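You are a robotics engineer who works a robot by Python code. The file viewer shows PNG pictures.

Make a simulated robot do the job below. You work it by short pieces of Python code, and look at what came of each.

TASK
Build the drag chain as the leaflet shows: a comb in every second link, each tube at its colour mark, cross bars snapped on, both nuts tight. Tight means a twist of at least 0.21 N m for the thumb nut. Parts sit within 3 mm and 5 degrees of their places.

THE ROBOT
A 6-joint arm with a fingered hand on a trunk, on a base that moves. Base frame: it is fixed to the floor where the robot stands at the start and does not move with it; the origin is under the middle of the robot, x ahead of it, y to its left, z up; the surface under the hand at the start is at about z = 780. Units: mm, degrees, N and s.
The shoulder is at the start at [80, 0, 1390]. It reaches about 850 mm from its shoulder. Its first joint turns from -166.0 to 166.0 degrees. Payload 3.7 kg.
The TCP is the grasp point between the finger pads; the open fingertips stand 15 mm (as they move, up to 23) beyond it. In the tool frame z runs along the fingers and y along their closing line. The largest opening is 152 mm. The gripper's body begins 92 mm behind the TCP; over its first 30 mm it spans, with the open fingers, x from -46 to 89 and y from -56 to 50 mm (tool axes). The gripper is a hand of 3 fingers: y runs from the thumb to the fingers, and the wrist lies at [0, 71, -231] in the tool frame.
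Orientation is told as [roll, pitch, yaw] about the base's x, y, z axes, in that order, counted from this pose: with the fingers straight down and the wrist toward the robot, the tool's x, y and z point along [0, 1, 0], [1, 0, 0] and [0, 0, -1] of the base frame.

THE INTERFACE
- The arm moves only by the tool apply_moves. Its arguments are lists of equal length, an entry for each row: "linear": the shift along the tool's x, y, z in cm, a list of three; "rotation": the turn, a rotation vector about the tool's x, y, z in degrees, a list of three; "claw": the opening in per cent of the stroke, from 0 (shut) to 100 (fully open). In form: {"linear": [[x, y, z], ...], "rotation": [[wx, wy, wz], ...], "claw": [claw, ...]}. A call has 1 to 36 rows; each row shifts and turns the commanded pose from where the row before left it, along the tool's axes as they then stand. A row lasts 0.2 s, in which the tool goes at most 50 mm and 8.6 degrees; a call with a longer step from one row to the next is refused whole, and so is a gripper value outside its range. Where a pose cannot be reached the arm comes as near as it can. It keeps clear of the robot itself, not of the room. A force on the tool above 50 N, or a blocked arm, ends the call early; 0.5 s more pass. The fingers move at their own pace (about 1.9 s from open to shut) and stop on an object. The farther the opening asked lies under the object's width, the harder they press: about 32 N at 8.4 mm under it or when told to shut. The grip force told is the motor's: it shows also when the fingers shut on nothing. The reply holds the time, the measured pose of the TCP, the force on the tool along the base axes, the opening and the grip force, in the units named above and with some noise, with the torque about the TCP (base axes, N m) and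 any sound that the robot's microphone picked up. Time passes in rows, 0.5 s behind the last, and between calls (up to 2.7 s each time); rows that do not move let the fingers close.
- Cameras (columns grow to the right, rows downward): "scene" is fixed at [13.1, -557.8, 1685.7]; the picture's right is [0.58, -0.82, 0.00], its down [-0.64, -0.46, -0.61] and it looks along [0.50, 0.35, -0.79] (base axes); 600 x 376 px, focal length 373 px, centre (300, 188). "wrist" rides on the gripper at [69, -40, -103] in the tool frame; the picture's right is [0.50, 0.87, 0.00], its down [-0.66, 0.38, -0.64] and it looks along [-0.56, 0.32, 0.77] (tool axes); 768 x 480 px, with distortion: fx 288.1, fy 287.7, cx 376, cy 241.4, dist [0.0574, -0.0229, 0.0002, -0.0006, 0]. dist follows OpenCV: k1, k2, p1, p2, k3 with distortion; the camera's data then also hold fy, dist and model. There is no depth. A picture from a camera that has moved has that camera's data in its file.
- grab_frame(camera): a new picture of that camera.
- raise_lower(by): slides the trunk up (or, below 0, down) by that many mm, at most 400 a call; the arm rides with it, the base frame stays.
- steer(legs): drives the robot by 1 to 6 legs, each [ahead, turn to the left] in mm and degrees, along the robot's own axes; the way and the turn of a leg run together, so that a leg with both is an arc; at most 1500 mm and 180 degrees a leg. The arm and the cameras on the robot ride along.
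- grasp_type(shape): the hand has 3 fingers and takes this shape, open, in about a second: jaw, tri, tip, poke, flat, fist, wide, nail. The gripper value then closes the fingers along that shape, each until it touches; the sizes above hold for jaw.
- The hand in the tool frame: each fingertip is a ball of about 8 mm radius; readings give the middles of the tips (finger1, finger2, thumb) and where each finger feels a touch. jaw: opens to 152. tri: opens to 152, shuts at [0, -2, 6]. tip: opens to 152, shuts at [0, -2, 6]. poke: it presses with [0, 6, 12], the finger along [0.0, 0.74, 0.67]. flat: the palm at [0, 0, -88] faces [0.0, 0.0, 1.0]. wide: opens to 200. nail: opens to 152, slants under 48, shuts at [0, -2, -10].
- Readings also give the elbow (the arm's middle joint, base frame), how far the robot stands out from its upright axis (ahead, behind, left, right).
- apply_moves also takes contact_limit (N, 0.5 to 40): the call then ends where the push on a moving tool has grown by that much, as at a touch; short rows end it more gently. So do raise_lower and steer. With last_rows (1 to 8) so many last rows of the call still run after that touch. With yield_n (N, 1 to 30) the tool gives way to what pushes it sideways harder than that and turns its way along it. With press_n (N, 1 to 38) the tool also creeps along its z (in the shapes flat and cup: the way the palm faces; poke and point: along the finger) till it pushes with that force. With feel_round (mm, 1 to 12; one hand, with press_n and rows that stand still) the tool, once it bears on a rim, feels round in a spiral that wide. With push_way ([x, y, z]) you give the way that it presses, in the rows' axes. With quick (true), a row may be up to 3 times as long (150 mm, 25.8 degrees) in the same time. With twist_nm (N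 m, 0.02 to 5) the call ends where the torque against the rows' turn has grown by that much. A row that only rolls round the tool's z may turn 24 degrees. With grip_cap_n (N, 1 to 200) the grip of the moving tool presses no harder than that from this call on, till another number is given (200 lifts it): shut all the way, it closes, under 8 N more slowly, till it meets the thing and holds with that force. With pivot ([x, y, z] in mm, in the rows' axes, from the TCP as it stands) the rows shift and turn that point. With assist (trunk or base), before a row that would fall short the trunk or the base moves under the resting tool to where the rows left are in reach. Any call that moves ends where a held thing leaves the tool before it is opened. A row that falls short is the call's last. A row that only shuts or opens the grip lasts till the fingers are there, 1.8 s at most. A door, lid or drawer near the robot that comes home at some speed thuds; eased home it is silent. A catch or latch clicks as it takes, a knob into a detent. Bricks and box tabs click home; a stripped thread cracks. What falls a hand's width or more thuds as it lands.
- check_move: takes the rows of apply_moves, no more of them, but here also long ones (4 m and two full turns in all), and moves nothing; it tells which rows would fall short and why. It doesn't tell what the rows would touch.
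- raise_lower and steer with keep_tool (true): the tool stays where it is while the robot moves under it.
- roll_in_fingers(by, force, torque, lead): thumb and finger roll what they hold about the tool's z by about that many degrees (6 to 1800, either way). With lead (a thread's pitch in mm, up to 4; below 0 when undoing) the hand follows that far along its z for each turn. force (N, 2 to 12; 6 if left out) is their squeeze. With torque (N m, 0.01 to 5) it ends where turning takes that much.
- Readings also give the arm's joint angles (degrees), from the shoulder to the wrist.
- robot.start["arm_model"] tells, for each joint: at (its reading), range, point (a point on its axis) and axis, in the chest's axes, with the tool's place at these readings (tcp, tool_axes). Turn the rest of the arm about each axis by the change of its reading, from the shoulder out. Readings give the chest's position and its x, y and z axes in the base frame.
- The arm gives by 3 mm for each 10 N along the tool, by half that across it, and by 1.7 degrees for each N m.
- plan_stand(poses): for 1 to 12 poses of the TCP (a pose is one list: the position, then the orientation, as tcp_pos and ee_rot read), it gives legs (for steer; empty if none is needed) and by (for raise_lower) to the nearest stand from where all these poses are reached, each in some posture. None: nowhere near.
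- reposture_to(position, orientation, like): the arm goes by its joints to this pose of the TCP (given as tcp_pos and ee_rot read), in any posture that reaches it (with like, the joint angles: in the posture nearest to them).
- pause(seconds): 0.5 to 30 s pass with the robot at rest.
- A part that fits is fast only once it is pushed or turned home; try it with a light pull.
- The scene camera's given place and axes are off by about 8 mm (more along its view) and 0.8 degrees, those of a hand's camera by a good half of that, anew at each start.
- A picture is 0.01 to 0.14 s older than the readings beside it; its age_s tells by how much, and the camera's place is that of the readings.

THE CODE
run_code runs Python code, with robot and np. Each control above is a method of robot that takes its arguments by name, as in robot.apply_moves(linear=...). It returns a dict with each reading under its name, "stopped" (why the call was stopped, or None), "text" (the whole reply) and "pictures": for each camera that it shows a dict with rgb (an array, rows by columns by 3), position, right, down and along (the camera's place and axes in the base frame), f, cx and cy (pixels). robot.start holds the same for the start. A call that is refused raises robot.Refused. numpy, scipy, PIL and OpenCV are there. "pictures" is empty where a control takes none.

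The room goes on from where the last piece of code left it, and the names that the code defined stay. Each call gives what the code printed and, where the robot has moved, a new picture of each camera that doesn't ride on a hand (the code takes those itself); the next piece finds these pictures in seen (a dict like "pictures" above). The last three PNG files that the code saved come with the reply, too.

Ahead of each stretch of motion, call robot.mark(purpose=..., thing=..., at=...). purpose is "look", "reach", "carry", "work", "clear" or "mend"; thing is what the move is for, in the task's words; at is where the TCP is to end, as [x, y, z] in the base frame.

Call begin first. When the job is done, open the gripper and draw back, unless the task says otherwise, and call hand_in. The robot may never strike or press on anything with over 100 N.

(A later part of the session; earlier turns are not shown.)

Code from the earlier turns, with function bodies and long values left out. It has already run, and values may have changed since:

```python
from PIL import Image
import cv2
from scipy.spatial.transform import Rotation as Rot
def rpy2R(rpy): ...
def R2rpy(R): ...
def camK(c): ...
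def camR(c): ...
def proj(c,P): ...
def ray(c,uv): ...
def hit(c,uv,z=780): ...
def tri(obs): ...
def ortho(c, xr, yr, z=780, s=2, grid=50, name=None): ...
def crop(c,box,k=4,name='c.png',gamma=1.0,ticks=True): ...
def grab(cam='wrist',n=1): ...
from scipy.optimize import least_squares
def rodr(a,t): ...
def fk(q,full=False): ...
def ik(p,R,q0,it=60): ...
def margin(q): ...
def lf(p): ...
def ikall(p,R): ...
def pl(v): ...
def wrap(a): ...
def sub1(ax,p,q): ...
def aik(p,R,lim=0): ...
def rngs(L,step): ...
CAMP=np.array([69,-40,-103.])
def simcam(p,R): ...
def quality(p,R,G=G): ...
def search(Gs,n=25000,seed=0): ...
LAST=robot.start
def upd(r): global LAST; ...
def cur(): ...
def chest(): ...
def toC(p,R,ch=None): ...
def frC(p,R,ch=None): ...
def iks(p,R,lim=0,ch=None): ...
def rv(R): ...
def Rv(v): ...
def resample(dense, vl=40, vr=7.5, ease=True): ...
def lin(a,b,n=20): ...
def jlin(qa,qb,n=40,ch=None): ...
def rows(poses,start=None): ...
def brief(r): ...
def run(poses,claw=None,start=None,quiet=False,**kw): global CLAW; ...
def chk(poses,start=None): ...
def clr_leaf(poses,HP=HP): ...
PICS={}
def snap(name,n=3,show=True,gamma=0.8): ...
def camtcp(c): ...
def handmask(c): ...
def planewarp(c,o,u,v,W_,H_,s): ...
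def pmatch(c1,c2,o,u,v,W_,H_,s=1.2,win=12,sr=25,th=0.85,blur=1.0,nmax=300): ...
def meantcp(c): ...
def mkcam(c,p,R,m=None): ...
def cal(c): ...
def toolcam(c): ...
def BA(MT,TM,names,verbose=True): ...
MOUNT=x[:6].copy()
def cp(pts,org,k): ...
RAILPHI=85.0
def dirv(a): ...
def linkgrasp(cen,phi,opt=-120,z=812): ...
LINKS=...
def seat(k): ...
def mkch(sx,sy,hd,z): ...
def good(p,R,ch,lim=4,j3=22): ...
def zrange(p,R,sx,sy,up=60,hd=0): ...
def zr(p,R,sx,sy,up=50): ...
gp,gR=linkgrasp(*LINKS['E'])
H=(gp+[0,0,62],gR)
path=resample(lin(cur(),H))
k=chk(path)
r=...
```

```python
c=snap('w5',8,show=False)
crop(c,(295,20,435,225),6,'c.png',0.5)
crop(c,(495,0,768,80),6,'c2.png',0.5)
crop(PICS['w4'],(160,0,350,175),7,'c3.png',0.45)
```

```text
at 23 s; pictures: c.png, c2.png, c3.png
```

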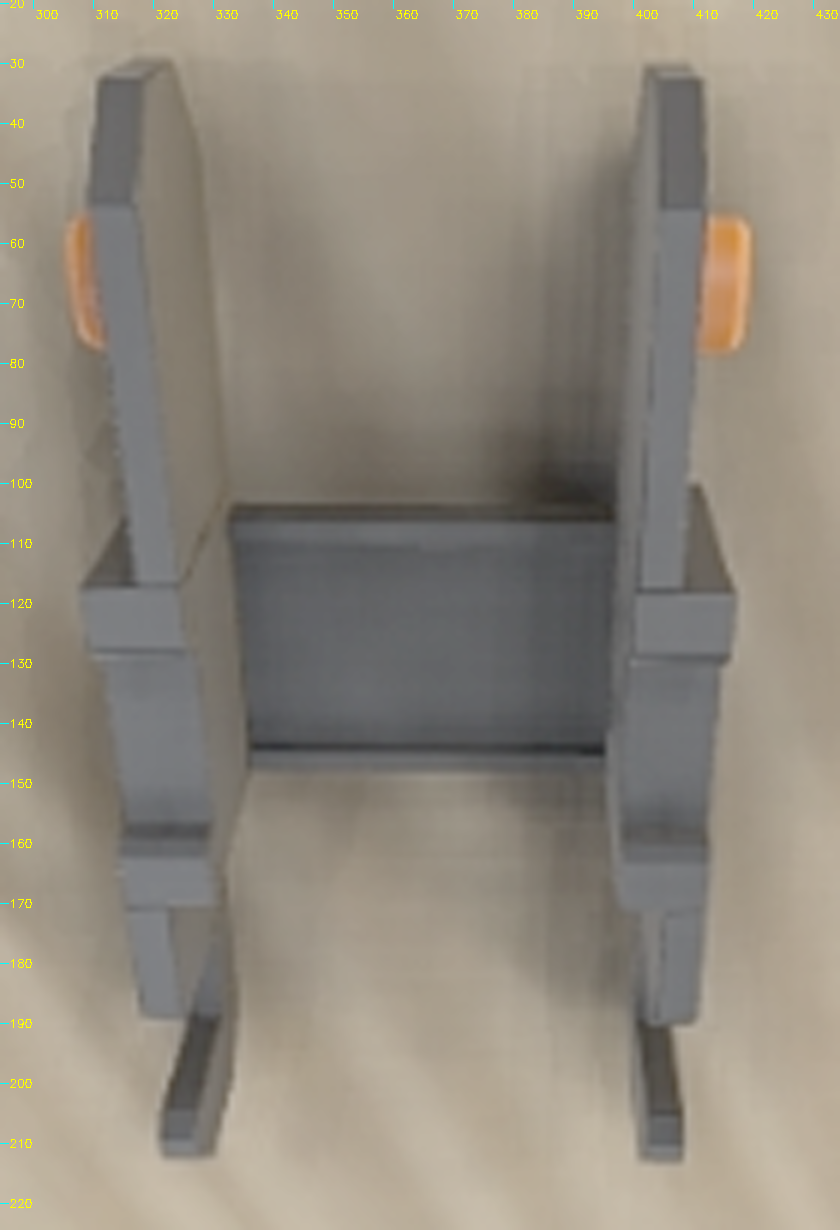

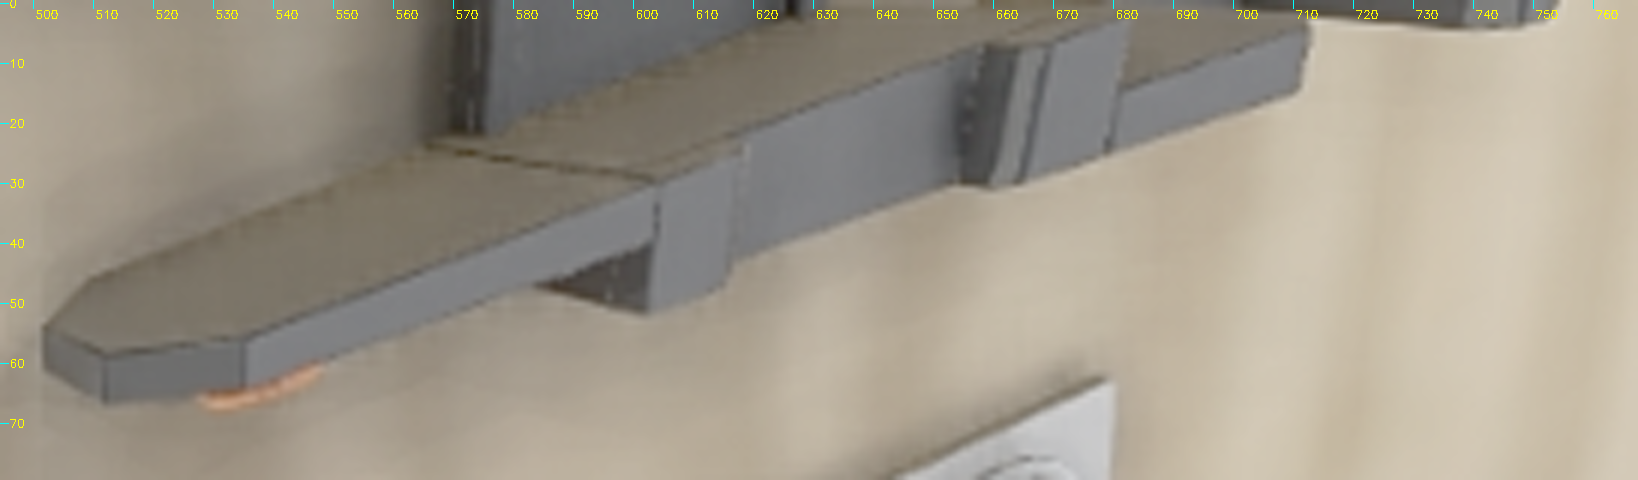

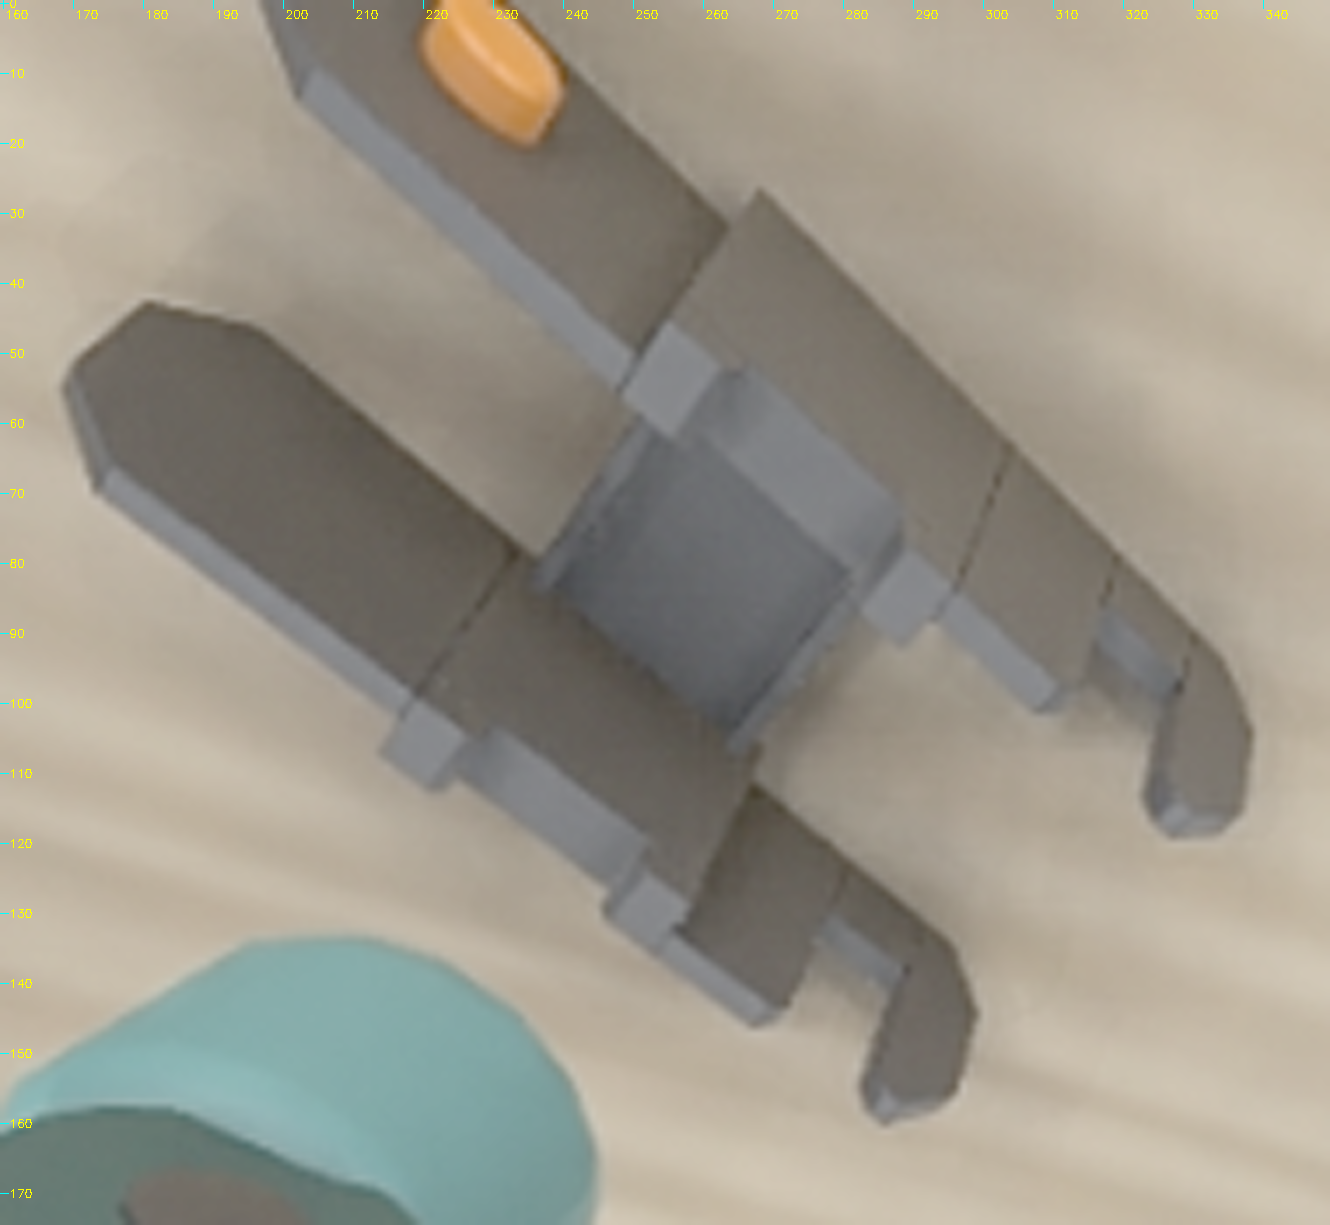

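```python
D0=dict(a=14.5,b=9.5,Wi=21,Wo=29,ti=3.6,to=3.6,H=34,c1=42,e1=51,hz=7,s1t=27,s1=29,s2=39,zs=12,c2=43,e2=51)
w5p=[((660,210),'-c1,Wi,H'),((706,210),'-c1,Wi+ti,H'),((660,78),'-e1,Wi,H/2+hz'),((703,79),'-e1,Wi+ti,H/2+hz'),((647,66),'-e1,Wi,H/2-hz'),
((637,592),'-a,Wi,H'),((737,592),'-a,Wo,H'),((733,655),'-b,Wo,H'),((636,655),'-b,Wi,H'),((698,485),'-a,Wo,0'),((711,860),'b,Wo,H'),((706,908),'a,Wo,H'),((618,908),'a,Wi,H'),
((697,1022),'s1t,Wo,H'),((655,1022),'s1t,Wo-to,H'),((640,1160),'c2,Wo-to,H'),((683,1160),'c2,Wo,H'),
((137,204),'-c1,-Wi,H'),((89,204),'-c1,-Wi-ti,H'),((143,77),'-e1,-Wi,H/2+hz'),((99,77),'-e1,-Wi-ti,H/2+hz'),((170,60),'-e1,-Wi,H/2-hz'),
((182,586),'-a,-Wi,H'),((80,586),'-a,-Wo,H'),((88,650),'-b,-Wo,H'),((188,650),'-b,-Wi,H'),((119,857),'b,-Wo,H'),((213,857),'b,-Wi,H'),((125,905),'a,-Wo,H'),((218,905),'a,-Wi,H'),
((140,1018),'s1t,-Wo,H'),((184,1018),'s1t,-Wo+to,H'),((163,1157),'c2,-Wo,H'),((205,1157),'c2,-Wo+to,H')]
w4p=[((760,188),'-a,Wo,0'),((668,320),'-a,Wo,H'),((622,392),'-a,Wi,H'),((720,370),'-b,Wo,H'),((676,436),'-b,Wi,H'),((318,68),'-c1,Wi+ti,H'),((298,100),'-c1,Wi,H'),
((905,550),'b,Wo,H'),((955,592),'a,Wo,H'),((905,645),'a,Wi,H'),((862,608),'b,Wi,H'),((1060,688),'s1t,Wo,H'),((1040,713),'s1t,Wo-to,H'),((1115,606),'s1,Wo,zs'),((1183,680),'s2,Wo,zs'),
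((1222,650),'c2,Wo,0'),((1253,735),'e2,Wo,H/2-hz'),((1243,808),'e2,Wo,H/2+hz'),((1005,438),'a,Wo,0'),((255,325),'-c1,-Wi,0'),((150,302),'-e1,-Wi,H/2-hz'),((75,365),'-e1,-Wi,H/2+hz'),
((110,467),'-c1,-Wi,H'),((95,490),'-c1,-Wi-ti,H'),((415,697),'-a,-Wi,H'),((380,752),'-a,-Wo,H'),((468,740),'-b,-Wi,H'),((432,790),'-b,-Wo,H'),((520,550),'-a,-Wi,0'),((955,945),'c2,-Wo+to,0'),((828,912),'s1,-Wo+to,zs'),((908,968),'s2,-Wo+to,zs')]
c4,c5=cal('w4'),cal('w5'); ks=list(D0)
def f(x):
    D=dict(zip(ks,x[10:])); out=[]
    for c,pp,org,k,dx in ((c4,w4p,(160,0),7,x[4:10]),(c5,w5p,(295,20),6,-x[4:10])):
        P=np.array([eval(e,{},D) for _,e in pp],float)@(Rv(dx[3:])@Rv([0,0,x[3]])).T+x[:3]+dx[:3]
        out.append((proj(c,P)-cp([u for u,_ in pp],org,k)).ravel()/0.3)
    return np.r_[np.concatenate(out),x[4:7]/0.6,x[7:10]/0.15]
r=least_squares(f,np.r_[518,-374,786,54.5,np.zeros(6),list(D0.values())],loss='soft_l1')
print(r.x[:10].round(2)); D=dict(zip(ks,r.x[10:])); print({k:round(v,2) for k,v in D.items()}); print(np.sqrt(np.mean(r.fun**2))*0.3)
EP=r.x[:4].copy(); dx=r.x[4:10]
def onplane(c,uv,o,n):
    d=ray(c,uv); t=((o-c['position'])@n)/(d@n); return c['position']+d*t[:,None]
Rl=Rv(-dx[3:])@Rv([0,0,EP[3]]); o=EP[:3]-dx[:3]
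print('pin w5',((onplane(c5,cp([[720,216],[720,353],[752,235],[750,330]],(295,20),6),o+[0,0,D['H']/2],Rl[:,2])-o)@Rl).round(1))
for z in (3,4,5,6): print('floor',z,((onplane(c5,cp([[420,505],[420,521],[420,543],[420,745],[420,752],[420,772]],(295,20),6),o+[0,0,z],Rl[:,2])-o)@Rl)[:,0].round(1))
Rl=Rv(dx[3:])@Rv([0,0,EP[3]]); o=EP[:3]+dx[:3]
print('near outer face',((onplane(c4,cp([[745,372],[900,520],[1075,680],[1100,640],[1178,700],[1165,780],[1182,815],[1225,822]],(160,0),7),o+Rl[:,1]*D['Wo'],Rl[:,1])-o)@Rl).round(1))
print('far inner face',((onplane(c4,cp([[490,727],[650,842],[645,870],[545,595],[562,580],[735,750],[752,735]],(160,0),7),o-Rl[:,1]*D['Wi'],Rl[:,1])-o)@Rl).round(1))
```

```text
[ 5.1655e+02 -3.7290e+02  7.8952e+02  5.4450e+01 -6.8000e-01 -3.2000e-01
  1.0000e-02  6.0000e-02  1.9000e-01 -7.0000e-02]
{'a': np.float64(14.58), 'b': np.float64(9.49), 'Wi': np.float64(19.8), 'Wo': np.float64(28.14), 'ti': np.float64(3.37), 'to': np.float64(4.22), 'H': np.float64(34.47), 'c1': np.float64(41.87), 'e1': np.float64(48.76), 'hz': np.float64(7.85), 's1t': np.float64(26.89), 's1': np.float64(29.5), 's2': np.float64(39.57), 'zs': np.float64(11.88), 'c2': np.float64(43.8), 'e2': np.float64(49.57)}
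0.36004954592929467
pin w5 [[-39.3  26.   17.2]
 [-29.3  27.   17.2]
 [-37.9  28.9  17.2]
 [-31.   29.4  17.2]]
floor 3 [-13.4 -12.   -9.9  10.7  11.4  13.7]
floor 4 [-13.7 -12.2 -10.2  10.3  11.   13.3]
floor 5 [-13.9 -12.5 -10.4   9.9  10.7  12.9]
floor 6 [-14.2 -12.7 -10.7   9.5  10.3  12.5]
near outer face [[-8.  28.1 31.8]
 [ 8.  28.1 31.9]
 [28.1 28.1 30.9]
 [29.5 28.1 19.8]
 [39.5 28.1 16.9]
 [40.  28.1 33.3]
 [42.6 28.1 36.6]
 [47.8 28.1 30.8]]
far inner face [[ -8.4 -19.8  30.9]
 [  8.5 -19.8  29.8]
 [  9.3 -19.8  34.5]
 [-10.6 -19.8   4.7]
 [-10.1 -19.8   0.1]
 [ 11.9 -19.8   4.6]
 [ 12.9 -19.8  -0.4]]
at 23 s; pictures: none, as the robot has not moved
```

```python
from scipy.ndimage import map_coordinates, gaussian_filter
from scipy.spatial import ConvexHull
def prism(poly,t0,t1): return np.array([[s,t,z] for t in (t0,t1) for s,z in poly],float)
def rect(s0,s1,z0,z1): return [(s0,z0),(s1,z0),(s1,z1),(s0,z1)]
class Model:
    def __init__(s,solids,edges):
        s.solids=solids; s.H=[np.unique(ConvexHull(v).equations.round(6),axis=0) for v in solids]; s.E=np.array(edges,float)
    def samples(s,step=1.5,trim=0.9):
        P=[];T=[];I=[]
        for i,(a,b) in enumerate(s.E):
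            L=np.linalg.norm(b-a)
            if L<2*trim+0.2: continue
            for t in np.linspace(trim,L-trim,max(2,int(L/step))): P.append(a+(b-a)*t/L);T.append((b-a)/L);I.append(i)
        return np.array(P),np.array(T),np.array(I)
    def hidden(s,P,eye,eps=0.06):
        d=eye-P; hid=np.zeros(len(P),bool)
        for H in s.H:
            num=-(P@H[:,:3].T+H[:,3]+eps); den=d@H[:,:3].T
            with np.errstate(divide='ignore',invalid='ignore'): t=num/den
            t0=np.where(den<0,t,-np.inf).max(1); t1=np.where(den>0,t,np.inf).min(1)
            hid|=(np.maximum(t0,0)<np.minimum(t1,1))
        return hid
def outline(poly,t,closed=False):
    q=[(s,t,z) for s,z in poly]; return [(q[i],q[i+1]) for i in range(len(q)-1)]+([(q[-1],q[0])] if closed else [])
def across(pts,t0,t1): return [((s,t0,z),(s,t1,z)) for s,z in pts]
LD={k:float(v)*1.012 for k,v in D.items()}; LD.update(Hn=31.0,bn=8.4)
def slotend(d,sg):
    a,Wo,to,H,s1,s2,s1t,zs,c2,e2,hz=[d[k] for k in 'a Wo to H s1 s2 s1t zs c2 e2 hz'.split()]
    t0,t1=sg*(Wo-to),sg*Wo; s2t=s1+s2-s1t
    so=[prism([(a,0),(s1,0),(s1,H-4),(s1t,H),(a,H)],t0,t1),prism(rect(s1,s2,0,zs),t0,t1),prism([(s2,0),(c2,0),(e2,H/2-hz),(e2,H/2+hz),(c2,H),(s2t,H),(s2,H-4)],t0,t1)]
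    pl=[(a,H),(s1t,H),(s1,H-4),(s1,zs),(s2,zs),(s2,H-4),(s2t,H),(c2,H),(e2,H/2+hz),(e2,H/2-hz),(c2,0),(a,0)]
    return so,outline(pl,t0)+outline(pl,t1)+across(pl[1:-1],t0,t1)
def pinend(d,sg,a=None):
    Wi,ti,H,c1,e1,hz=[d[k] for k in 'Wi ti H c1 e1 hz'.split()]; a=d['a'] if a is None else a
    pl=[(-a,H),(-c1,H),(-e1,H/2+hz),(-e1,H/2-hz),(-c1,0),(-a,0)]; t0,t1=sg*Wi,sg*(Wi+ti)
    pc=-(d['s1']+d['s2'])/2; circ=[(pc+5*np.cos(t),H/2+5*np.sin(t)) for t in np.linspace(0,2*np.pi,12,endpoint=False)]
    return [prism(pl,t0,t1),prism(circ,t1,sg*d['Wo'])],outline(pl,t0)+outline(pl,t1)+across(pl[1:-1],t0,t1)
def linkmodel(d=None):
    d=d or LD; a,b,Wi,Wo,H,Hn,bn,ti,to=[d[k] for k in 'a b Wi Wo H Hn bn ti to'.split()]
    so=[prism(rect(-13.4,13.4,0,3),-Wi,Wi),prism(rect(-13.4,-10.4,3,4.7),-Wi,Wi),prism(rect(10.4,13.4,3,4.7),-Wi,Wi)];ed=[]
    for sg in (1,-1):
        t0,t1=sg*Wi,sg*Wo
        so+=[prism(rect(-a,a,0,Hn),t0,t1),prism([(-a,Hn),(-bn,Hn),(-b,H),(-a,H)],t0,t1),prism([(a,Hn),(bn,Hn),(b,H),(a,H)],t0,t1)]
        top=[(-a,H),(-b,H),(-bn,Hn),(bn,Hn),(b,H),(a,H)]
        ed+=outline(top,t0)+outline(top,t1)+outline([(-a,H),(-a,0),(a,0)],t1)+outline([(a,H),(a,0)],t0)
        ed+=across([(-a,H),(-a,0)],sg*(Wi+ti),t1)+across([(a,H),(a,0)],t0,sg*(Wo-to))+across([(b,H),(-b,H)],t0,t1)
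        for fn in (slotend,pinend):
            s_,e_=fn(d,sg); so+=s_; ed+=e_
    return Model(so,ed)
LM=linkmodel()
def tealmask(c,dil=5):
    hsv=cv2.cvtColor(c['rgb'],cv2.COLOR_RGB2HSV)
    teal=((hsv[...,0]>72)&(hsv[...,0]<100)&(hsv[...,1]>70)).astype(np.uint8)
    teal=cv2.morphologyEx(teal,cv2.MORPH_OPEN,np.ones((3,3),np.uint8))
    teal=cv2.morphologyEx(teal,cv2.MORPH_CLOSE,np.ones((21,21),np.uint8))
    m=cv2.dilate(teal,np.ones((dil,dil),np.uint8))
    cv2.fillPoly(m,[np.array([[0,215],[130,195],[150,260],[200,480],[0,480]]),np.array([[590,215],[640,195],[735,230],[730,480],[535,480]])],1)
    return 1-m
def findedges(c,M,p,R,rad,occ=(),step=1.5,minG=2.0,sel=None):
    if '_g' not in c:
        c['_g']=gaussian_filter((255*(c['rgb']/255.)**0.8),(0.6,0.6,0)); c['_m']=tealmask(c)
    P,T,I=M.samples(step); eye=R.T@(c['position']-p); ok=~M.hidden(P,eye)
    if sel is not None: ok&=sel(P)
    Pw=P@R.T+p
    for M2,p2,R2 in occ: ok&=~M2.hidden((Pw-p2)@R2,R2.T@(c['position']-p2),-0.5)
    uv=proj(c,Pw); tv=proj(c,Pw+T@R.T*0.1)-uv; ln=np.linalg.norm(tv,axis=1); ok&=ln>0.03
    ok&=(uv[:,0]>3)&(uv[:,0]<c['rgb'].shape[1]-4)&(uv[:,1]>3)&(uv[:,1]<c['rgb'].shape[0]-4)
    ii=np.clip(uv,0,[c['rgb'].shape[1]-1,c['rgb'].shape[0]-1]).round().astype(int); ok&=c['_m'][ii[:,1],ii[:,0]]>0
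    P,uv,tv,I=P[ok],uv[ok],tv[ok]/ln[ok,None],I[ok]; n=np.c_[-tv[:,1],tv[:,0]]
    if len(P)==0: return P,uv,n,np.zeros(0),uv,I
    o=np.arange(-rad-1,rad+1.01,0.25); prof=0
    for k in (-1,0,1):
        q=uv[:,None]+n[:,None]*o[None,:,None]+k*tv[:,None]
        prof=prof+np.stack([map_coordinates(c['_g'][...,ch],[q[...,1],q[...,0]],order=1,mode='nearest') for ch in range(3)],-1)/3
    g=np.linalg.norm(prof[:,4:]-prof[:,:-4],axis=-1)/np.sqrt(3); oo=o[2:-2]
    pk=np.zeros_like(g,bool); pk[:,1:-1]=(g[:,1:-1]>=g[:,:-2])&(g[:,1:-1]>g[:,2:])&(g[:,1:-1]>minG)
    sc=np.where(pk,np.sqrt(np.minimum(g,25))*np.exp(-0.5*(oo/(0.7*rad))**2),0); j=np.clip(sc.argmax(1),1,g.shape[1]-2); r_=np.arange(len(P)); fnd=sc.max(1)>0
    y0,y1,y2=g[r_,j-1],g[r_,j],g[r_,j+1]; off=oo[j]+0.25*np.clip(0.5*(y0-y2)/(y0-2*y1+y2-1e-9),-1,1)
    w=np.minimum(y1/12,1)
    return P[fnd],(uv+n*off[:,None])[fnd],n[fnd],w[fnd],uv,I[fnd]
def fit(cs,M,p,R,dof=(0,1,2,3,4,5),rads=(6,4,2.5,1.5,1.5),occ=(),prior=None,sel=None,verbose=True):
    if isinstance(cs,dict): cs=[cs]
    dof=list(dof); p=np.array(p,float); p00,R00=p.copy(),R.copy()
    for rad in rads:
        E=[findedges(c,M,p,R,rad,occ,sel=sel) for c in cs]
        def f(x):
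            v=np.zeros(6); v[dof]=x; R2=R@Rv(v[3:]); p2=p+R@v[:3]
            r=np.concatenate([((proj(c,e[0]@R2.T+p2)-e[1])*e[2]).sum(1)*e[3] for c,e in zip(cs,E) if len(e[0])])
            sc=max(0.3,rad/5); r=np.sign(r)*sc*np.sqrt(np.log1p((r/sc)**2))
            if prior is not None: r=np.r_[r,np.r_[R00.T@(p2-p00),rv(R00.T@R2)]/np.array(prior)]
            return r
        s=least_squares(f,np.zeros(len(dof))); v=np.zeros(6); v[dof]=s.x; p=p+R@v[:3]; R=R@Rv(v[3:])
    if verbose:
        sd=np.sqrt(np.diag(np.linalg.inv(s.jac.T@s.jac)))
        print('fit n',[len(e[0]) for e in E],'of',[len(e[4]) for e in E],'rms',np.sqrt(np.mean(s.fun**2)).round(2),'p',p.round(2),'rpy',Rot.from_matrix(R).as_euler('xyz',degrees=True).round(2),'sd',sd.round(2))
    return p,R
def overlay(c,items,name='ov.png',k=None,pad=25,gamma=0.55,box=None):
    pts=[]
    for i,(M,p,R) in enumerate(items):
        P,T,I=M.samples(0.7,0.1); ok=~M.hidden(P,R.T@(c['position']-p)); Pw=P@R.T+p
        for j,(M2,p2,R2) in enumerate(items):
            if j!=i: ok&=~M2.hidden((Pw-p2)@R2,R2.T@(c['position']-p2))
        uv=proj(c,Pw[ok]); pts.append(uv[uv[:,0]>-500])
    a=np.vstack(pts); Hh,Ww=c['rgb'].shape[:2]
    if box is None: box=(int(max(a[:,0].min()-pad,0)),int(max(a[:,1].min()-pad,0)),int(min(a[:,0].max()+pad,Ww)),int(min(a[:,1].max()+pad,Hh)))
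    k=k or int(np.clip(1100/max(box[2]-box[0],box[3]-box[1]),2,8))
    im=crop(c,box,k,None,gamma)
    for uv,col in zip(pts,[(255,0,0),(0,255,0),(0,128,255),(255,0,255)]*3):
        for u in uv: cv2.circle(im,tuple(((u-box[:2]+.5)*k-.5).round().astype(int).tolist()),1,col,-1)
    Image.fromarray(im).save(name)
def Rz(a): return Rv([0,0,a])
ZT=786.6
c5=cal('w5')
Ep,ER=fit(c5,LM,[517,-372.5,787],Rz(54.5))
overlay(c5,[(LM,Ep,ER)],'ov.png')
c4=cal('w4'); p_,R_=fit(c4,LM,[516,-373,787],Rz(54.5)); overlay(c4,[(LM,p_,R_)],'ov2.png')
c3=cal('w3'); p_,R_=fit(c3,LM,[516,-373,787],Rz(54.5))
```

```text
fit n [586] of [589] rms 0.25 p [ 517.72 -372.06  787.64] rpy [-3.000e-02 -1.100e-01  5.435e+01] sd [0.16 0.1  0.29 0.22 0.36 0.08]
fit n [597] of [608] rms 0.22 p [ 516.72 -373.61  787.71] rpy [ 0.2  -0.26 54.31] sd [0.11 0.2  0.33 0.17 0.25 0.11]
fit n [602] of [614] rms 0.23 p [ 516.82 -373.11  788.56] rpy [-5.000e-02 -2.700e-01  5.435e+01] sd [0.11 0.2  0.33 0.17 0.25 0.12]
at 23 s; pictures: ov.png, ov2.png
```

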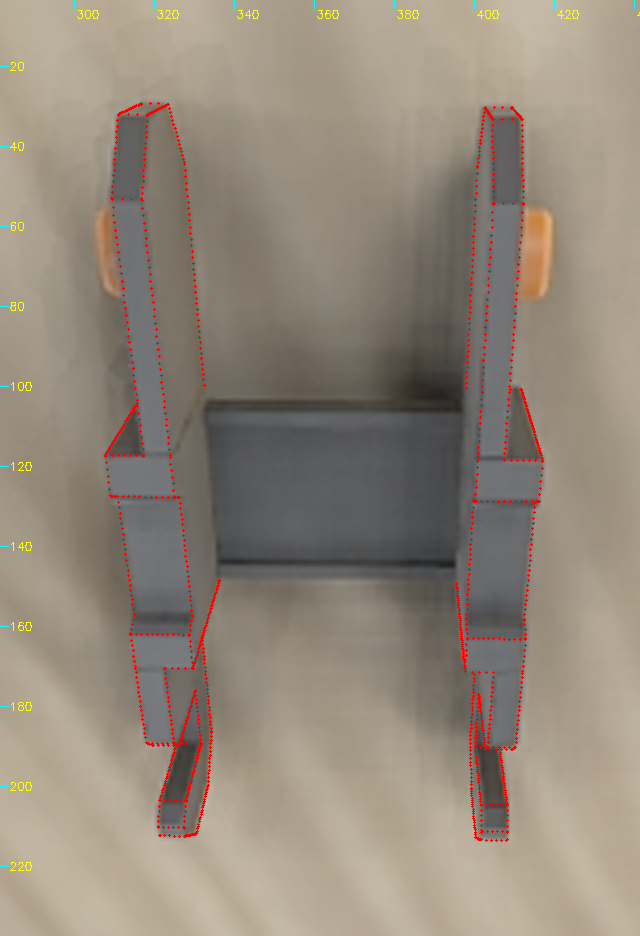

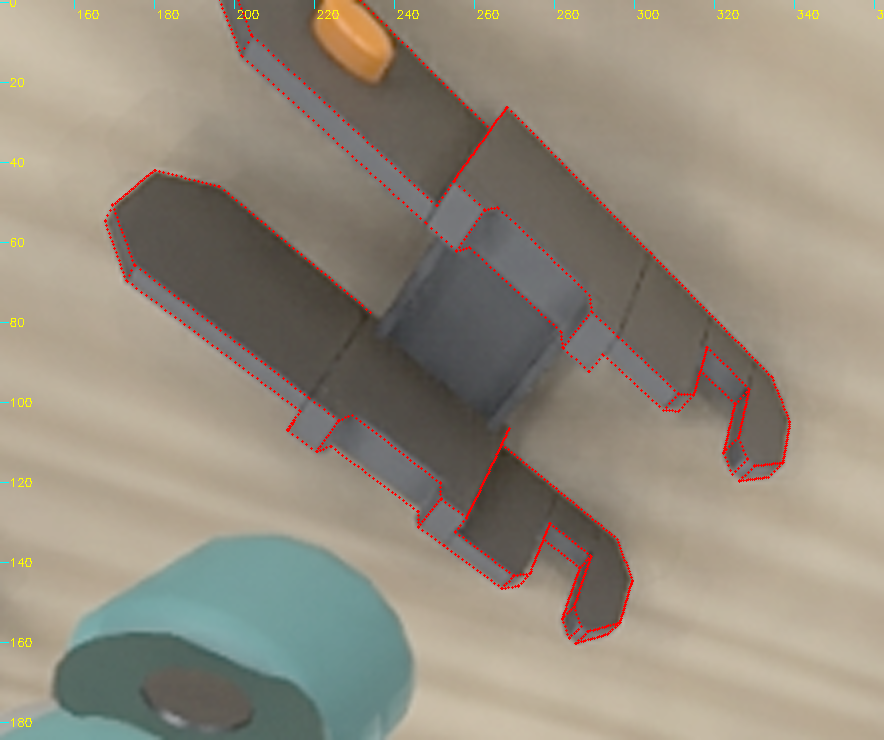

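```python
def disc(c,uv,r=22):
    x,y=np.round(uv).astype(int); a=c['rgb'][y-r:y+r+1,x-2*r:x+2*r+1].astype(float)
    m=((a[...,0]>a[...,1]*0.97)&(a.sum(-1)<330)).astype(np.uint8); m=cv2.morphologyEx(m,cv2.MORPH_CLOSE,np.ones((5,5),np.uint8)); m=cv2.morphologyEx(m,cv2.MORPH_OPEN,np.ones((3,3),np.uint8))
    n,l=cv2.connectedComponents(m); ct=max(cv2.findContours((l==l[r,2*r]).astype(np.uint8),0,1)[0],key=len); e=cv2.fitEllipse(cv2.convexHull(ct))
    return np.array(e[0])+[x-2*r,y-r],np.round(e[1],1)
LAT=np.array([0.5,0.866,0]); FWD=np.array([-0.866,0.5,0]); B=np.c_[LAT,FWD,[0,0,1]]
for n,pts in (('w2',[(131.5,147.5),(608,150),(93.5,235),(645,240)]),('w0',[(131.5,147.5),(608,150),(93.5,235),(645,240)]),('w3',[(191,174),(574,163),(68,236),(654,240)]),('w5',[(218,185),(546,171),(90,236),(634,240)])):
    c=toolcam(PICS[n]); print(n,PICS[n].get('fingertips'))
    for i,u in enumerate(pts):
        u2,sz=disc(c,u)
        # side face of the finger, 12 mm from its plane
        nrm=np.array([1.,0,0]) if i%2==0 else np.array([0.5,-0.866,0])
        print('   ',u2.round(1),sz,(onplane(c,u2,nrm*12,nrm)[0]@B).round(1),(hit(c,u2,-14 if i<2 else -52)@B).round(1))
c=toolcam(PICS['w2']); 
for row in (345,385,450):
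    a=c['rgb'][row,335:410].astype(float); t=a[:,1]-a[:,0]; m=np.where(t>8)[0]+335; print(row,m.min(),m.max(),(hit(c,[[m.min()-.5,row],[m.max()+.5,row]],{345:0,385:-28,450:-60}[row])@B).round(1).tolist())
print((CAMP+MOUNT[:3])@B)
```

```text
w2 [[72.6, 41.8, 6.2], [-72.6, 41.5, 6.2], [0.6, -84.7, 5.8]]
    [131.2 147.4] [15.  32.9] [-60.3 -48.7 -29.2] [-73.2 -42.5 -14. ]
    [607.6 150. ] [15.  32.9] [ 59.6 -48.3 -28.6] [ 71.4 -42.3 -14. ]
    [ 86.2 240.2] [45.6 80.1] [-51.6 -43.6 -59.7] [-61.2 -37.3 -52. ]
    [644.8 239.9] [28.1 50. ] [ 50.9 -43.2 -58.6] [ 58.6 -37.9 -52. ]
w0 None
    [131.6 148. ] [12.3 30.2] [-60.2 -48.6 -29.4] [-73.2 -42.3 -14. ]
    [607.2 150.3] [12.4 29.4] [ 59.5 -48.2 -28.7] [ 71.3 -42.2 -14. ]
    [ 92.1 236.8] [35.7 68.4] [-51.4 -43.5 -58.6] [-59.4 -38.3 -52. ]
    [644.7 240.1] [25.2 47.9] [ 50.8 -43.2 -58.6] [ 58.6 -37.8 -52. ]
w3 [[56.4, 33.5, 6.4], [-56.5, 33.4, 6.1], [0.4, -64.5, 6.4]]
    [191.  174.4] [12.8 26. ] [-48.3 -41.8 -29.7] [-59.1 -33.8 -14. ]
    [572.6 162.8] [12.6 27.4] [ 53.  -44.5 -27.7] [ 62.8 -38.2 -14. ]
    [ 66.5 239. ] [40.1 74. ] [-53.5 -44.8 -60.7] [-65.2 -37.6 -52. ]
    [653.7 240.5] [26.2 50. ] [ 51.7 -43.7 -59.3] [ 60.5 -37.7 -52. ]
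w5 [[48.3, 27.5, 5.9], [-47.0, 26.9, 6.1], [-0.4, -56.0, 6.0]]
    [218.4 184.6] [12.9 24.9] [-42.7 -38.5 -29.1] [-51.7 -30.2 -14. ]
    [545.6 170.8] [13.  25.7] [ 47.9 -41.5 -26.2] [ 55.5 -35.6 -14. ]
    [ 87.5 236.4] [37. 70.] [-51.9 -43.8 -58.8] [-60.3 -38.4 -52. ]
    [634.1 239.6] [26.1 48.2] [ 49.8 -42.6 -57.8] [ 56.3 -37.9 -52. ]
345 357 390 [[-11.3, 92.3, 0.0], [10.5, 92.2, 0.0]]
385 356 389 [[-10.0, 85.2, -28.0], [8.7, 85.2, -28.0]]
450 347 396 [[-11.7, 75.1, -60.0], [10.3, 75.0, -60.0]]
[   0.82318241  -78.01142928 -101.40168772]
at 23 s; pictures: none, as the robot has not moved
```

```python
def yawof(R): return np.degrees(np.arctan2(R[1,0],R[0,0]))
def grasp_from(p,R,opt=-120,s=-5,zb=20):
    phi=yawof(R)+180; sgn=1 if opt in (-120,0,120) else -1
    xy=p[:2]+dirv(phi)*(-s-sgn*21.4)
    return np.r_[xy,p[2]+zb+6],rpy2R([0,0,phi+opt])
def seg(start,*ways,vl=40,vr=7.5,ease=True):
    d=[start]; a=start
    for b in ways: d+=lin(a,b)[1:]; a=b
    return resample(d,vl,vr,ease)
st=meantcp(PICS['w5']); g=grasp_from(Ep,ER); print(g[0],R2rpy(g[1]))
path=seg(st,(g[0]+[0,0,30],g[1]),g,vl=20)
r=run(path,np.linspace(62,58,len(path)),start=st)
r=run([g],38,start=g); print(r['text'])
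c=snap('w6',4,gamma=0.6)
```

```text
[ 527.27749928 -358.73615779  813.64059859] [  0.           0.         114.34684948]
time_s: 24.3 | tcp_pos: [527.7, -360.0, 814.6] | ee_rot: [0.0, -0.4, 114.5] | force: [-0.1, 0.3, -0.4] | ft_torque: [-0.01, -0.01, -0.02] | opening: 87.4 | grasp_force: 0.1 | joint angles: [-34.1, 5.0, 0.0, 91.2, -31.2, -71.2, -126.1] {"joints allow a turn about the tool's z of": [80.0, -30.0]}
   err [ 0.4 -1.3  1. ] [0.36 0.17 0.15]
time_s: 25.3 | tcp_pos: [527.6, -360.0, 814.5] | ee_rot: [0.0, -0.4, 114.5] | force: [0.9, -0.1, -0.3] | ft_torque: [0.03, -0.03, -0.03] | opening: 51.7 | grasp_force: 0.0 | joint angles: [-34.1, 5.0, 0.0, 91.2, -31.2, -71.2, -126.1] {'mean force': [0.26, -0.03, -0.04], "joints allow a turn about the tool's z of": [80.0, -30.0]}
   err [ 0.3 -1.3  0.9] [0.36 0.17 0.15]
time_s: 25.3
tcp_pos: [527.6, -360.0, 814.5]
ee_rot: [0.0, -0.4, 114.5]
force: [0.9, -0.1, -0.3]
mean force: [0.26, -0.03, -0.04]
ft_torque: [0.03, -0.03, -0.03]
opening: 51.7
grasp_force: 0.0
shape: jaw
fingertips: [[25.1, 14.2, 4.4], [-25.3, 13.9, 4.2], [-0.3, -32.1, 4.7]]
joint angles: [-34.1, 5.0, 0.0, 91.2, -31.2, -71.2, -126.1]
elbow: [243.5, -227.8, 1052.5]
joints allow a turn about the tool's z of: [80.0, -30.0]
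trunk travel left (down, up): [-750.0, 90.0]
robot x, y, heading: [128.7, -152.6, -49.4]
stands out: [494.0, 268.0, 304.0, 304.0]
chest position: [130.2, -149.8, 1389.3]
chest axes: [[0.6526, -0.7577, 0.0], [0.7577, 0.6526, 0.0], [0.0, 0.0, 1.0]]
at 25 s; pictures: scene, w6.png
```

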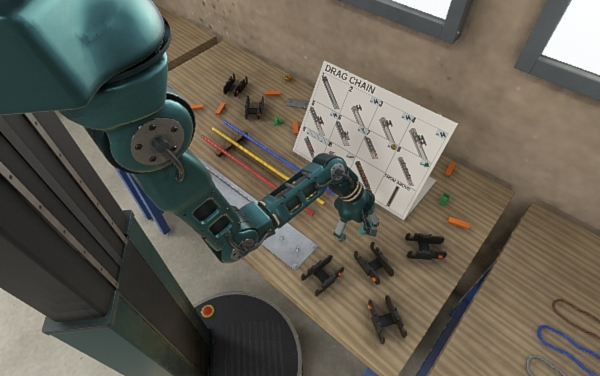

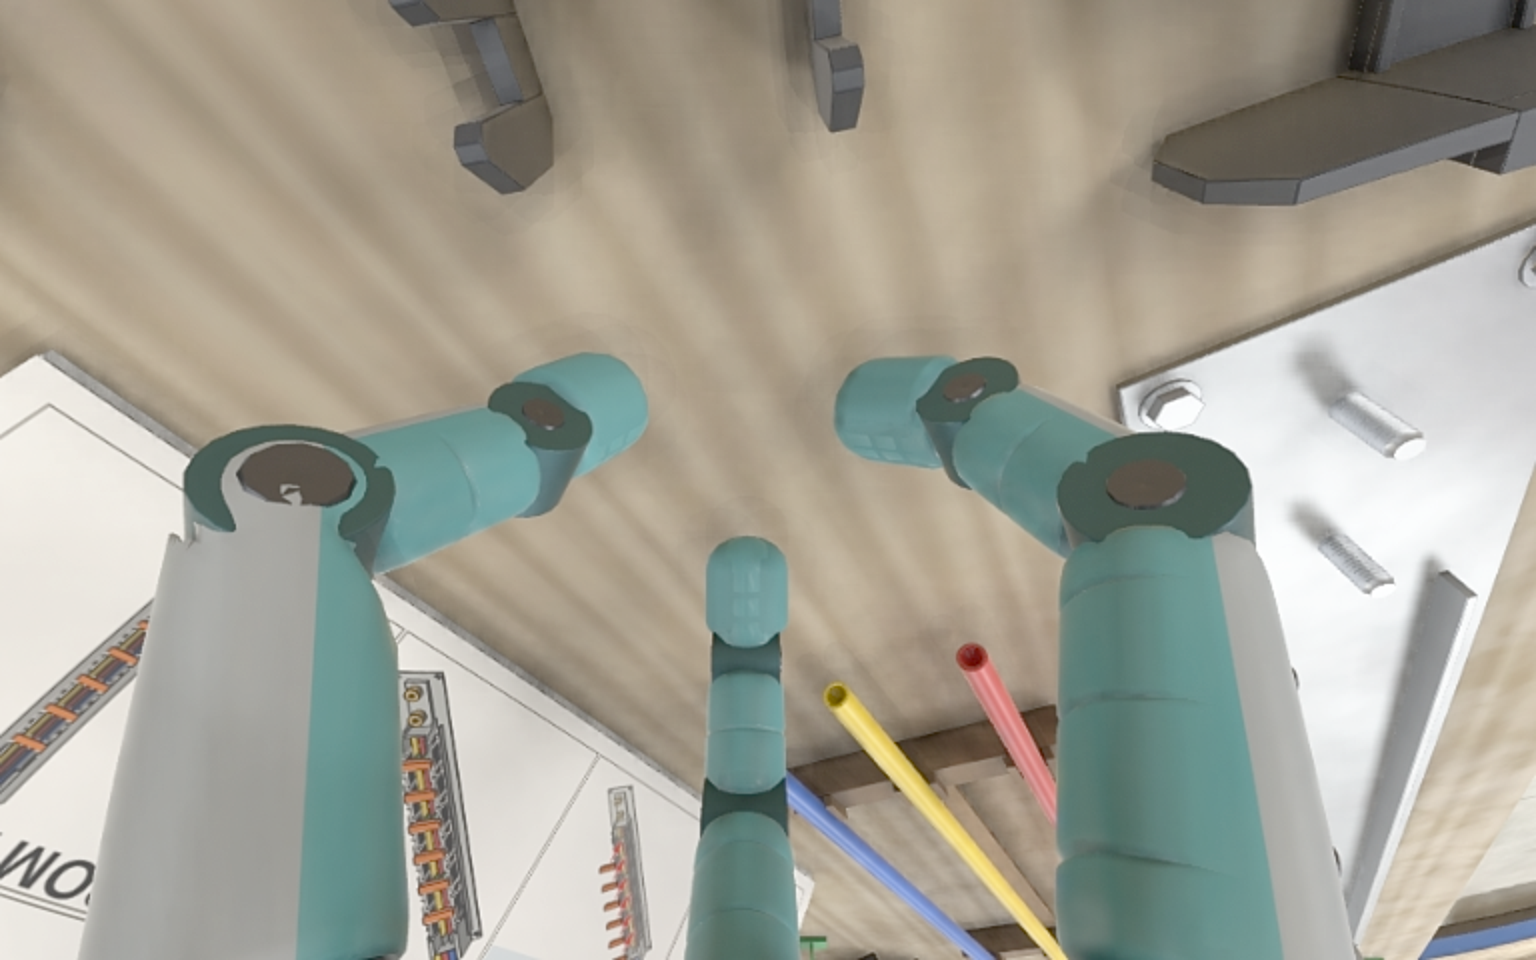

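```python
c6=cal('w6')
a=hit(c6,np.array([[840,70],[465,128]])/2,787.6+35); print(a)
d=a[0]-a[1]; ya=np.degrees(np.arctan2(d[1],d[0]))-90; m=a.mean(0)[:2]-dirv(ya)*43.5; print(ya,m,np.linalg.norm(d))
Ep,ER=fit(c6,LM,[m[0],m[1],787.6],Rz(ya),dof=(0,1,5),rads=(12,8,5,3,2,1.5))
# link C
a=hit(c6,np.array([[1300,190],[1520,110]])/2,787.6+35); print(a)
Cp,CR=fit(cal('w5'),LM,[381,-369,787.6],Rz(167),dof=(0,1,5),rads=(16,12,8,5,3,2,1.5))
Cp,CR=fit(c6,LM,Cp,CR,dof=(0,1,5),rads=(5,3,2,1.5))
overlay(c6,[(LM,Ep,ER),(LM,Cp,CR)],'ov.png',k=2,box=(0,0,768,300))
S1=grab('scene',4)
overlay(S1,[(LM,Ep,ER),(LM,Cp,CR)],'ov2.png',k=7,box=(295,205,455,350))
```

```text
[[ 476.68836149 -410.52005722  822.6       ]
 [ 521.44874128 -434.16682873  822.6       ]]
62.1526434980708 [ 478.74893531 -460.80593383] 50.622736014854404
fit n [195] of [207] rms 0.33 p [ 480.63 -459.    787.6 ] rpy [ 0.    0.   63.55] sd [0.06 0.14 0.14]
[[ 430.17487571 -359.48972493  822.6       ]
 [ 403.82160102 -353.76898024  822.6       ]]
fit n [193] of [193] rms 0.28 p [ 382.94 -367.4   787.6 ] rpy [  0.     0.   164.02] sd [0.12 0.06 0.12]
fit n [112] of [112] rms 0.27 p [ 383.74 -368.42  787.6 ] rpy [  0.     0.   163.83] sd [0.13 0.13 0.22]
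at 25 s; pictures: ov.png, ov2.png
```

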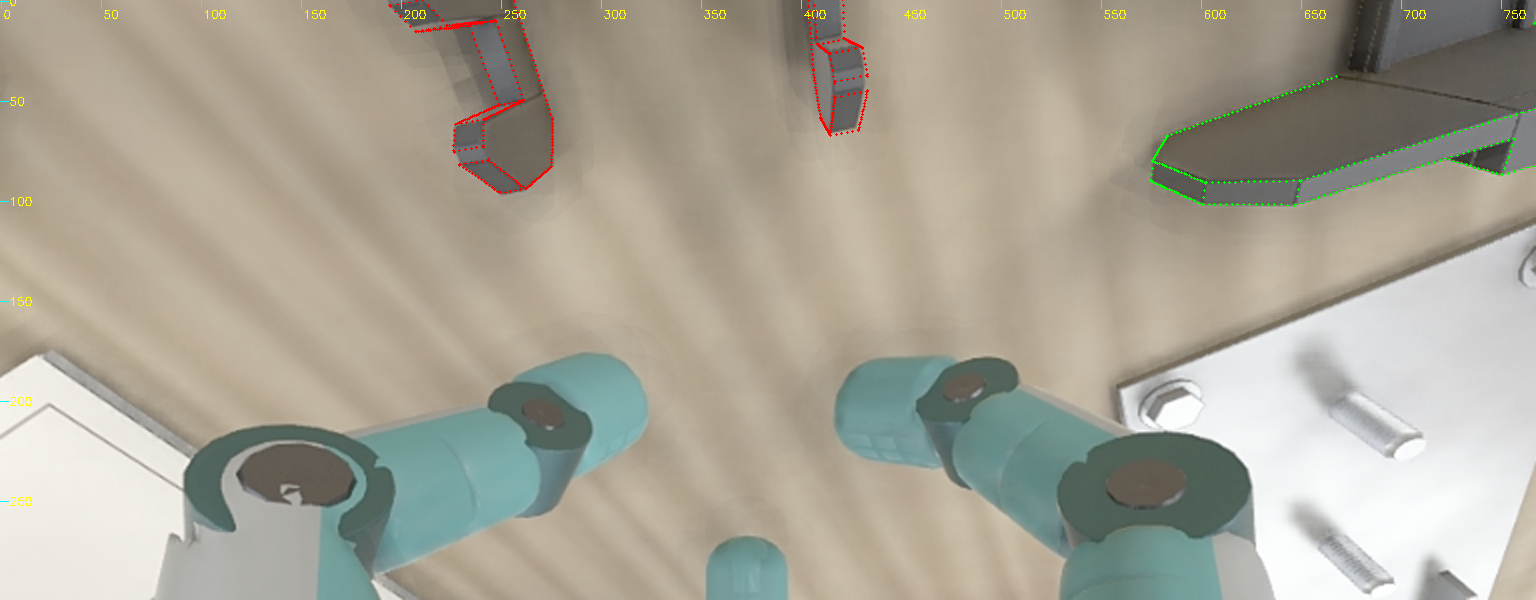

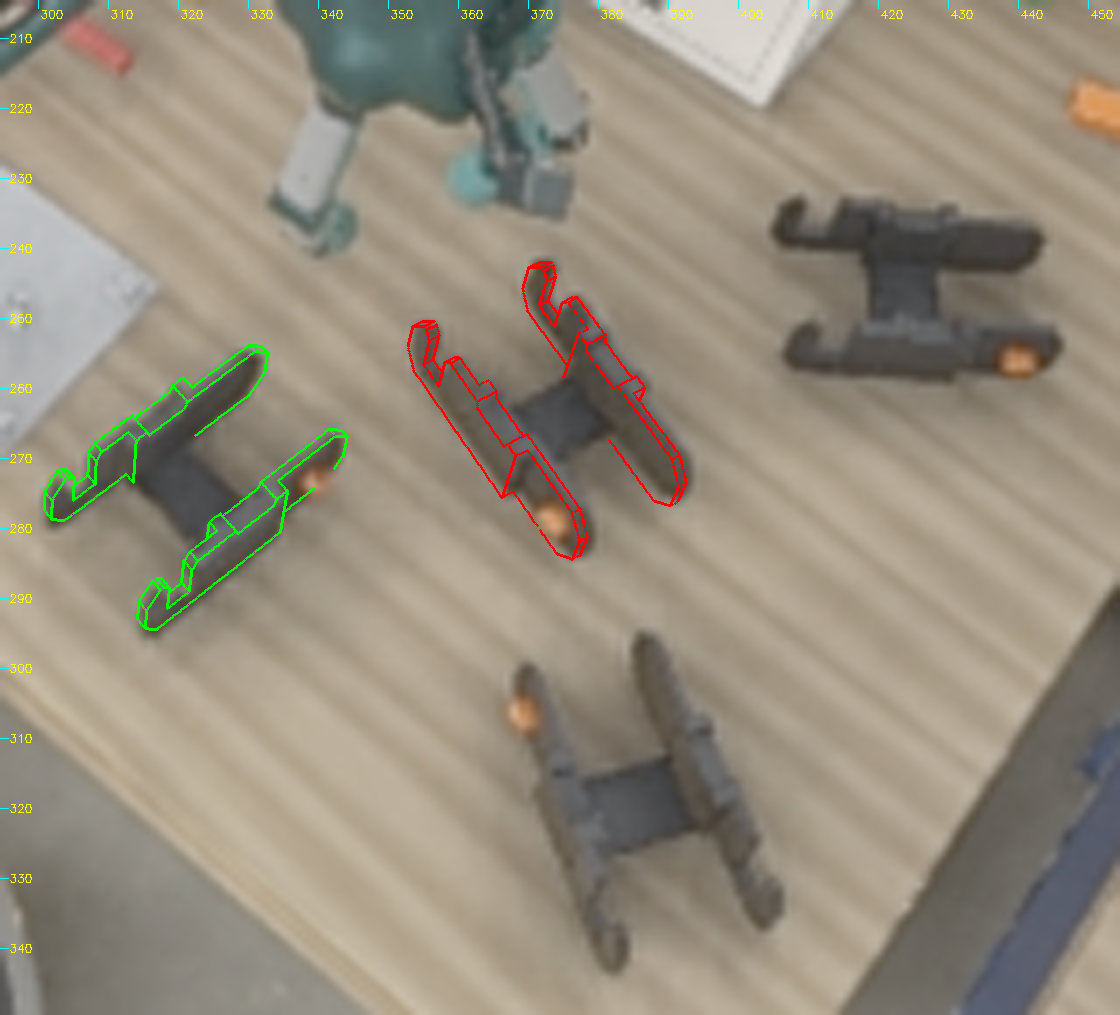

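```python
ZT=787.6
def wallgrasp(p,R,fam=1,s=-8,zb=22):
    # fam 1: tool x along the link's +s; thumb outside
    return p+R@np.array([s,fam*20.3,zb+5.5]),rpy2R([0,0,yawof(R)-90*fam])
def feas(path,lim=2,ch=None):
    qs=[]; q=np.array(LAST['joint angles'])
    for p_ in path:
        s=iks(*p_,lim,ch)
        if not s: return None
        q2=min(s,key=lambda a:np.abs(a-q).max())
        if np.abs(q2-q).max()>60 and qs: return None
        q=q2; qs.append(q)
    return np.array(qs)
def smooth(start,*ways,rad=25,vl=40,vr=7.5):
    # polyline with rounded corners
    d=[start]; a=start
    for b in ways:
        n=max(2,int(max(np.linalg.norm(b[0]-a[0])/2,np.linalg.norm(rv(a[1].T@b[1]))/1.0))); d+=lin(a,b,n)[1:]; a=b
    P=np.array([x[0] for x in d]); k=int(rad/4); Q=P.copy()
    for i in range(len(P)):
        m=min(k,i,len(P)-1-i); Q[i]=P[i-m:i+m+1].mean(0)
    return resample([(q,x[1]) for q,x in zip(Q,d)],vl,vr)
g=wallgrasp(Cp,CR); H=(g[0]+[0,0,45],g[1]); st=meantcp(PICS['w6'])
path=smooth(st,(st[0]+[-10,0,40],st[1]),H); qs=feas(path); print(g[0],R2rpy(g[1]),qs.round(), iks(*g))
robot.mark(purpose='mend',thing='link 1',at=g[0].tolist())
r=run(path,26,start=st); print(r['fingertips']); c=snap('w7',4,gamma=0.6)
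c7=cal('w7'); Cp,CR=fit(c7,LM,Cp,CR,rads=(6,4,2.5,1.5,1.5)); overlay(c7,[(LM,Cp,CR)],'ov.png')
```

```text
[ 385.77308068 -390.14684154  815.1       ] [ 0.          0.         73.83096511] [[ -34.    4.    0.   96.  -30.  -74. -128.]
 [ -33.    3.    0.  103.  -31.  -80. -129.]
 [ -32.    1.    0.  105.  -33.  -83. -125.]
 [ -30.   -1.    0.  108.  -35.  -87. -121.]
 [ -29.   -3.    0.  110.  -37.  -90. -117.]
 [ -27.   -5.    0.  112.  -38.  -93. -114.]
 [ -24.   -7.    0.  114.  -39.  -95. -110.]
 [ -23.   -8.    0.  115.  -40.  -97. -109.]] [array([ -22.68104698,   -8.26521161,    0.        ,  105.69478519,
        -39.22544307,  -89.08854262, -102.74864981])]
time_s: 27.4 | tcp_pos: [385.1, -388.7, 860.4] | ee_rot: [-0.1, 0.5, 73.8] | force: [-0.3, -0.1, 0.2] | ft_torque: [0.0, -0.02, -0.05] | opening: 40.7 | grasp_force: 0.1 | joint angles: [-23.5, -7.9, 0.0, 115.0, -40.1, -96.9, -108.3] {"joints allow a turn about the tool's z of": [30.0, -60.0]}
   err [-0.7  1.4  0.3] [-0.51  0.04 -0.03]
[[23.6, 13.6, 5.4], [-23.9, 13.5, 6.1], [0.1, -27.9, 6.3]]
fit n [552] of [560] rms 0.23 p [ 381.5  -370.37  787.99] rpy [  0.26  -0.54 163.93] sd [0.12 0.09 0.21 0.17 0.25 0.08]
at 27 s; pictures: scene, w7.png, ov.png
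```

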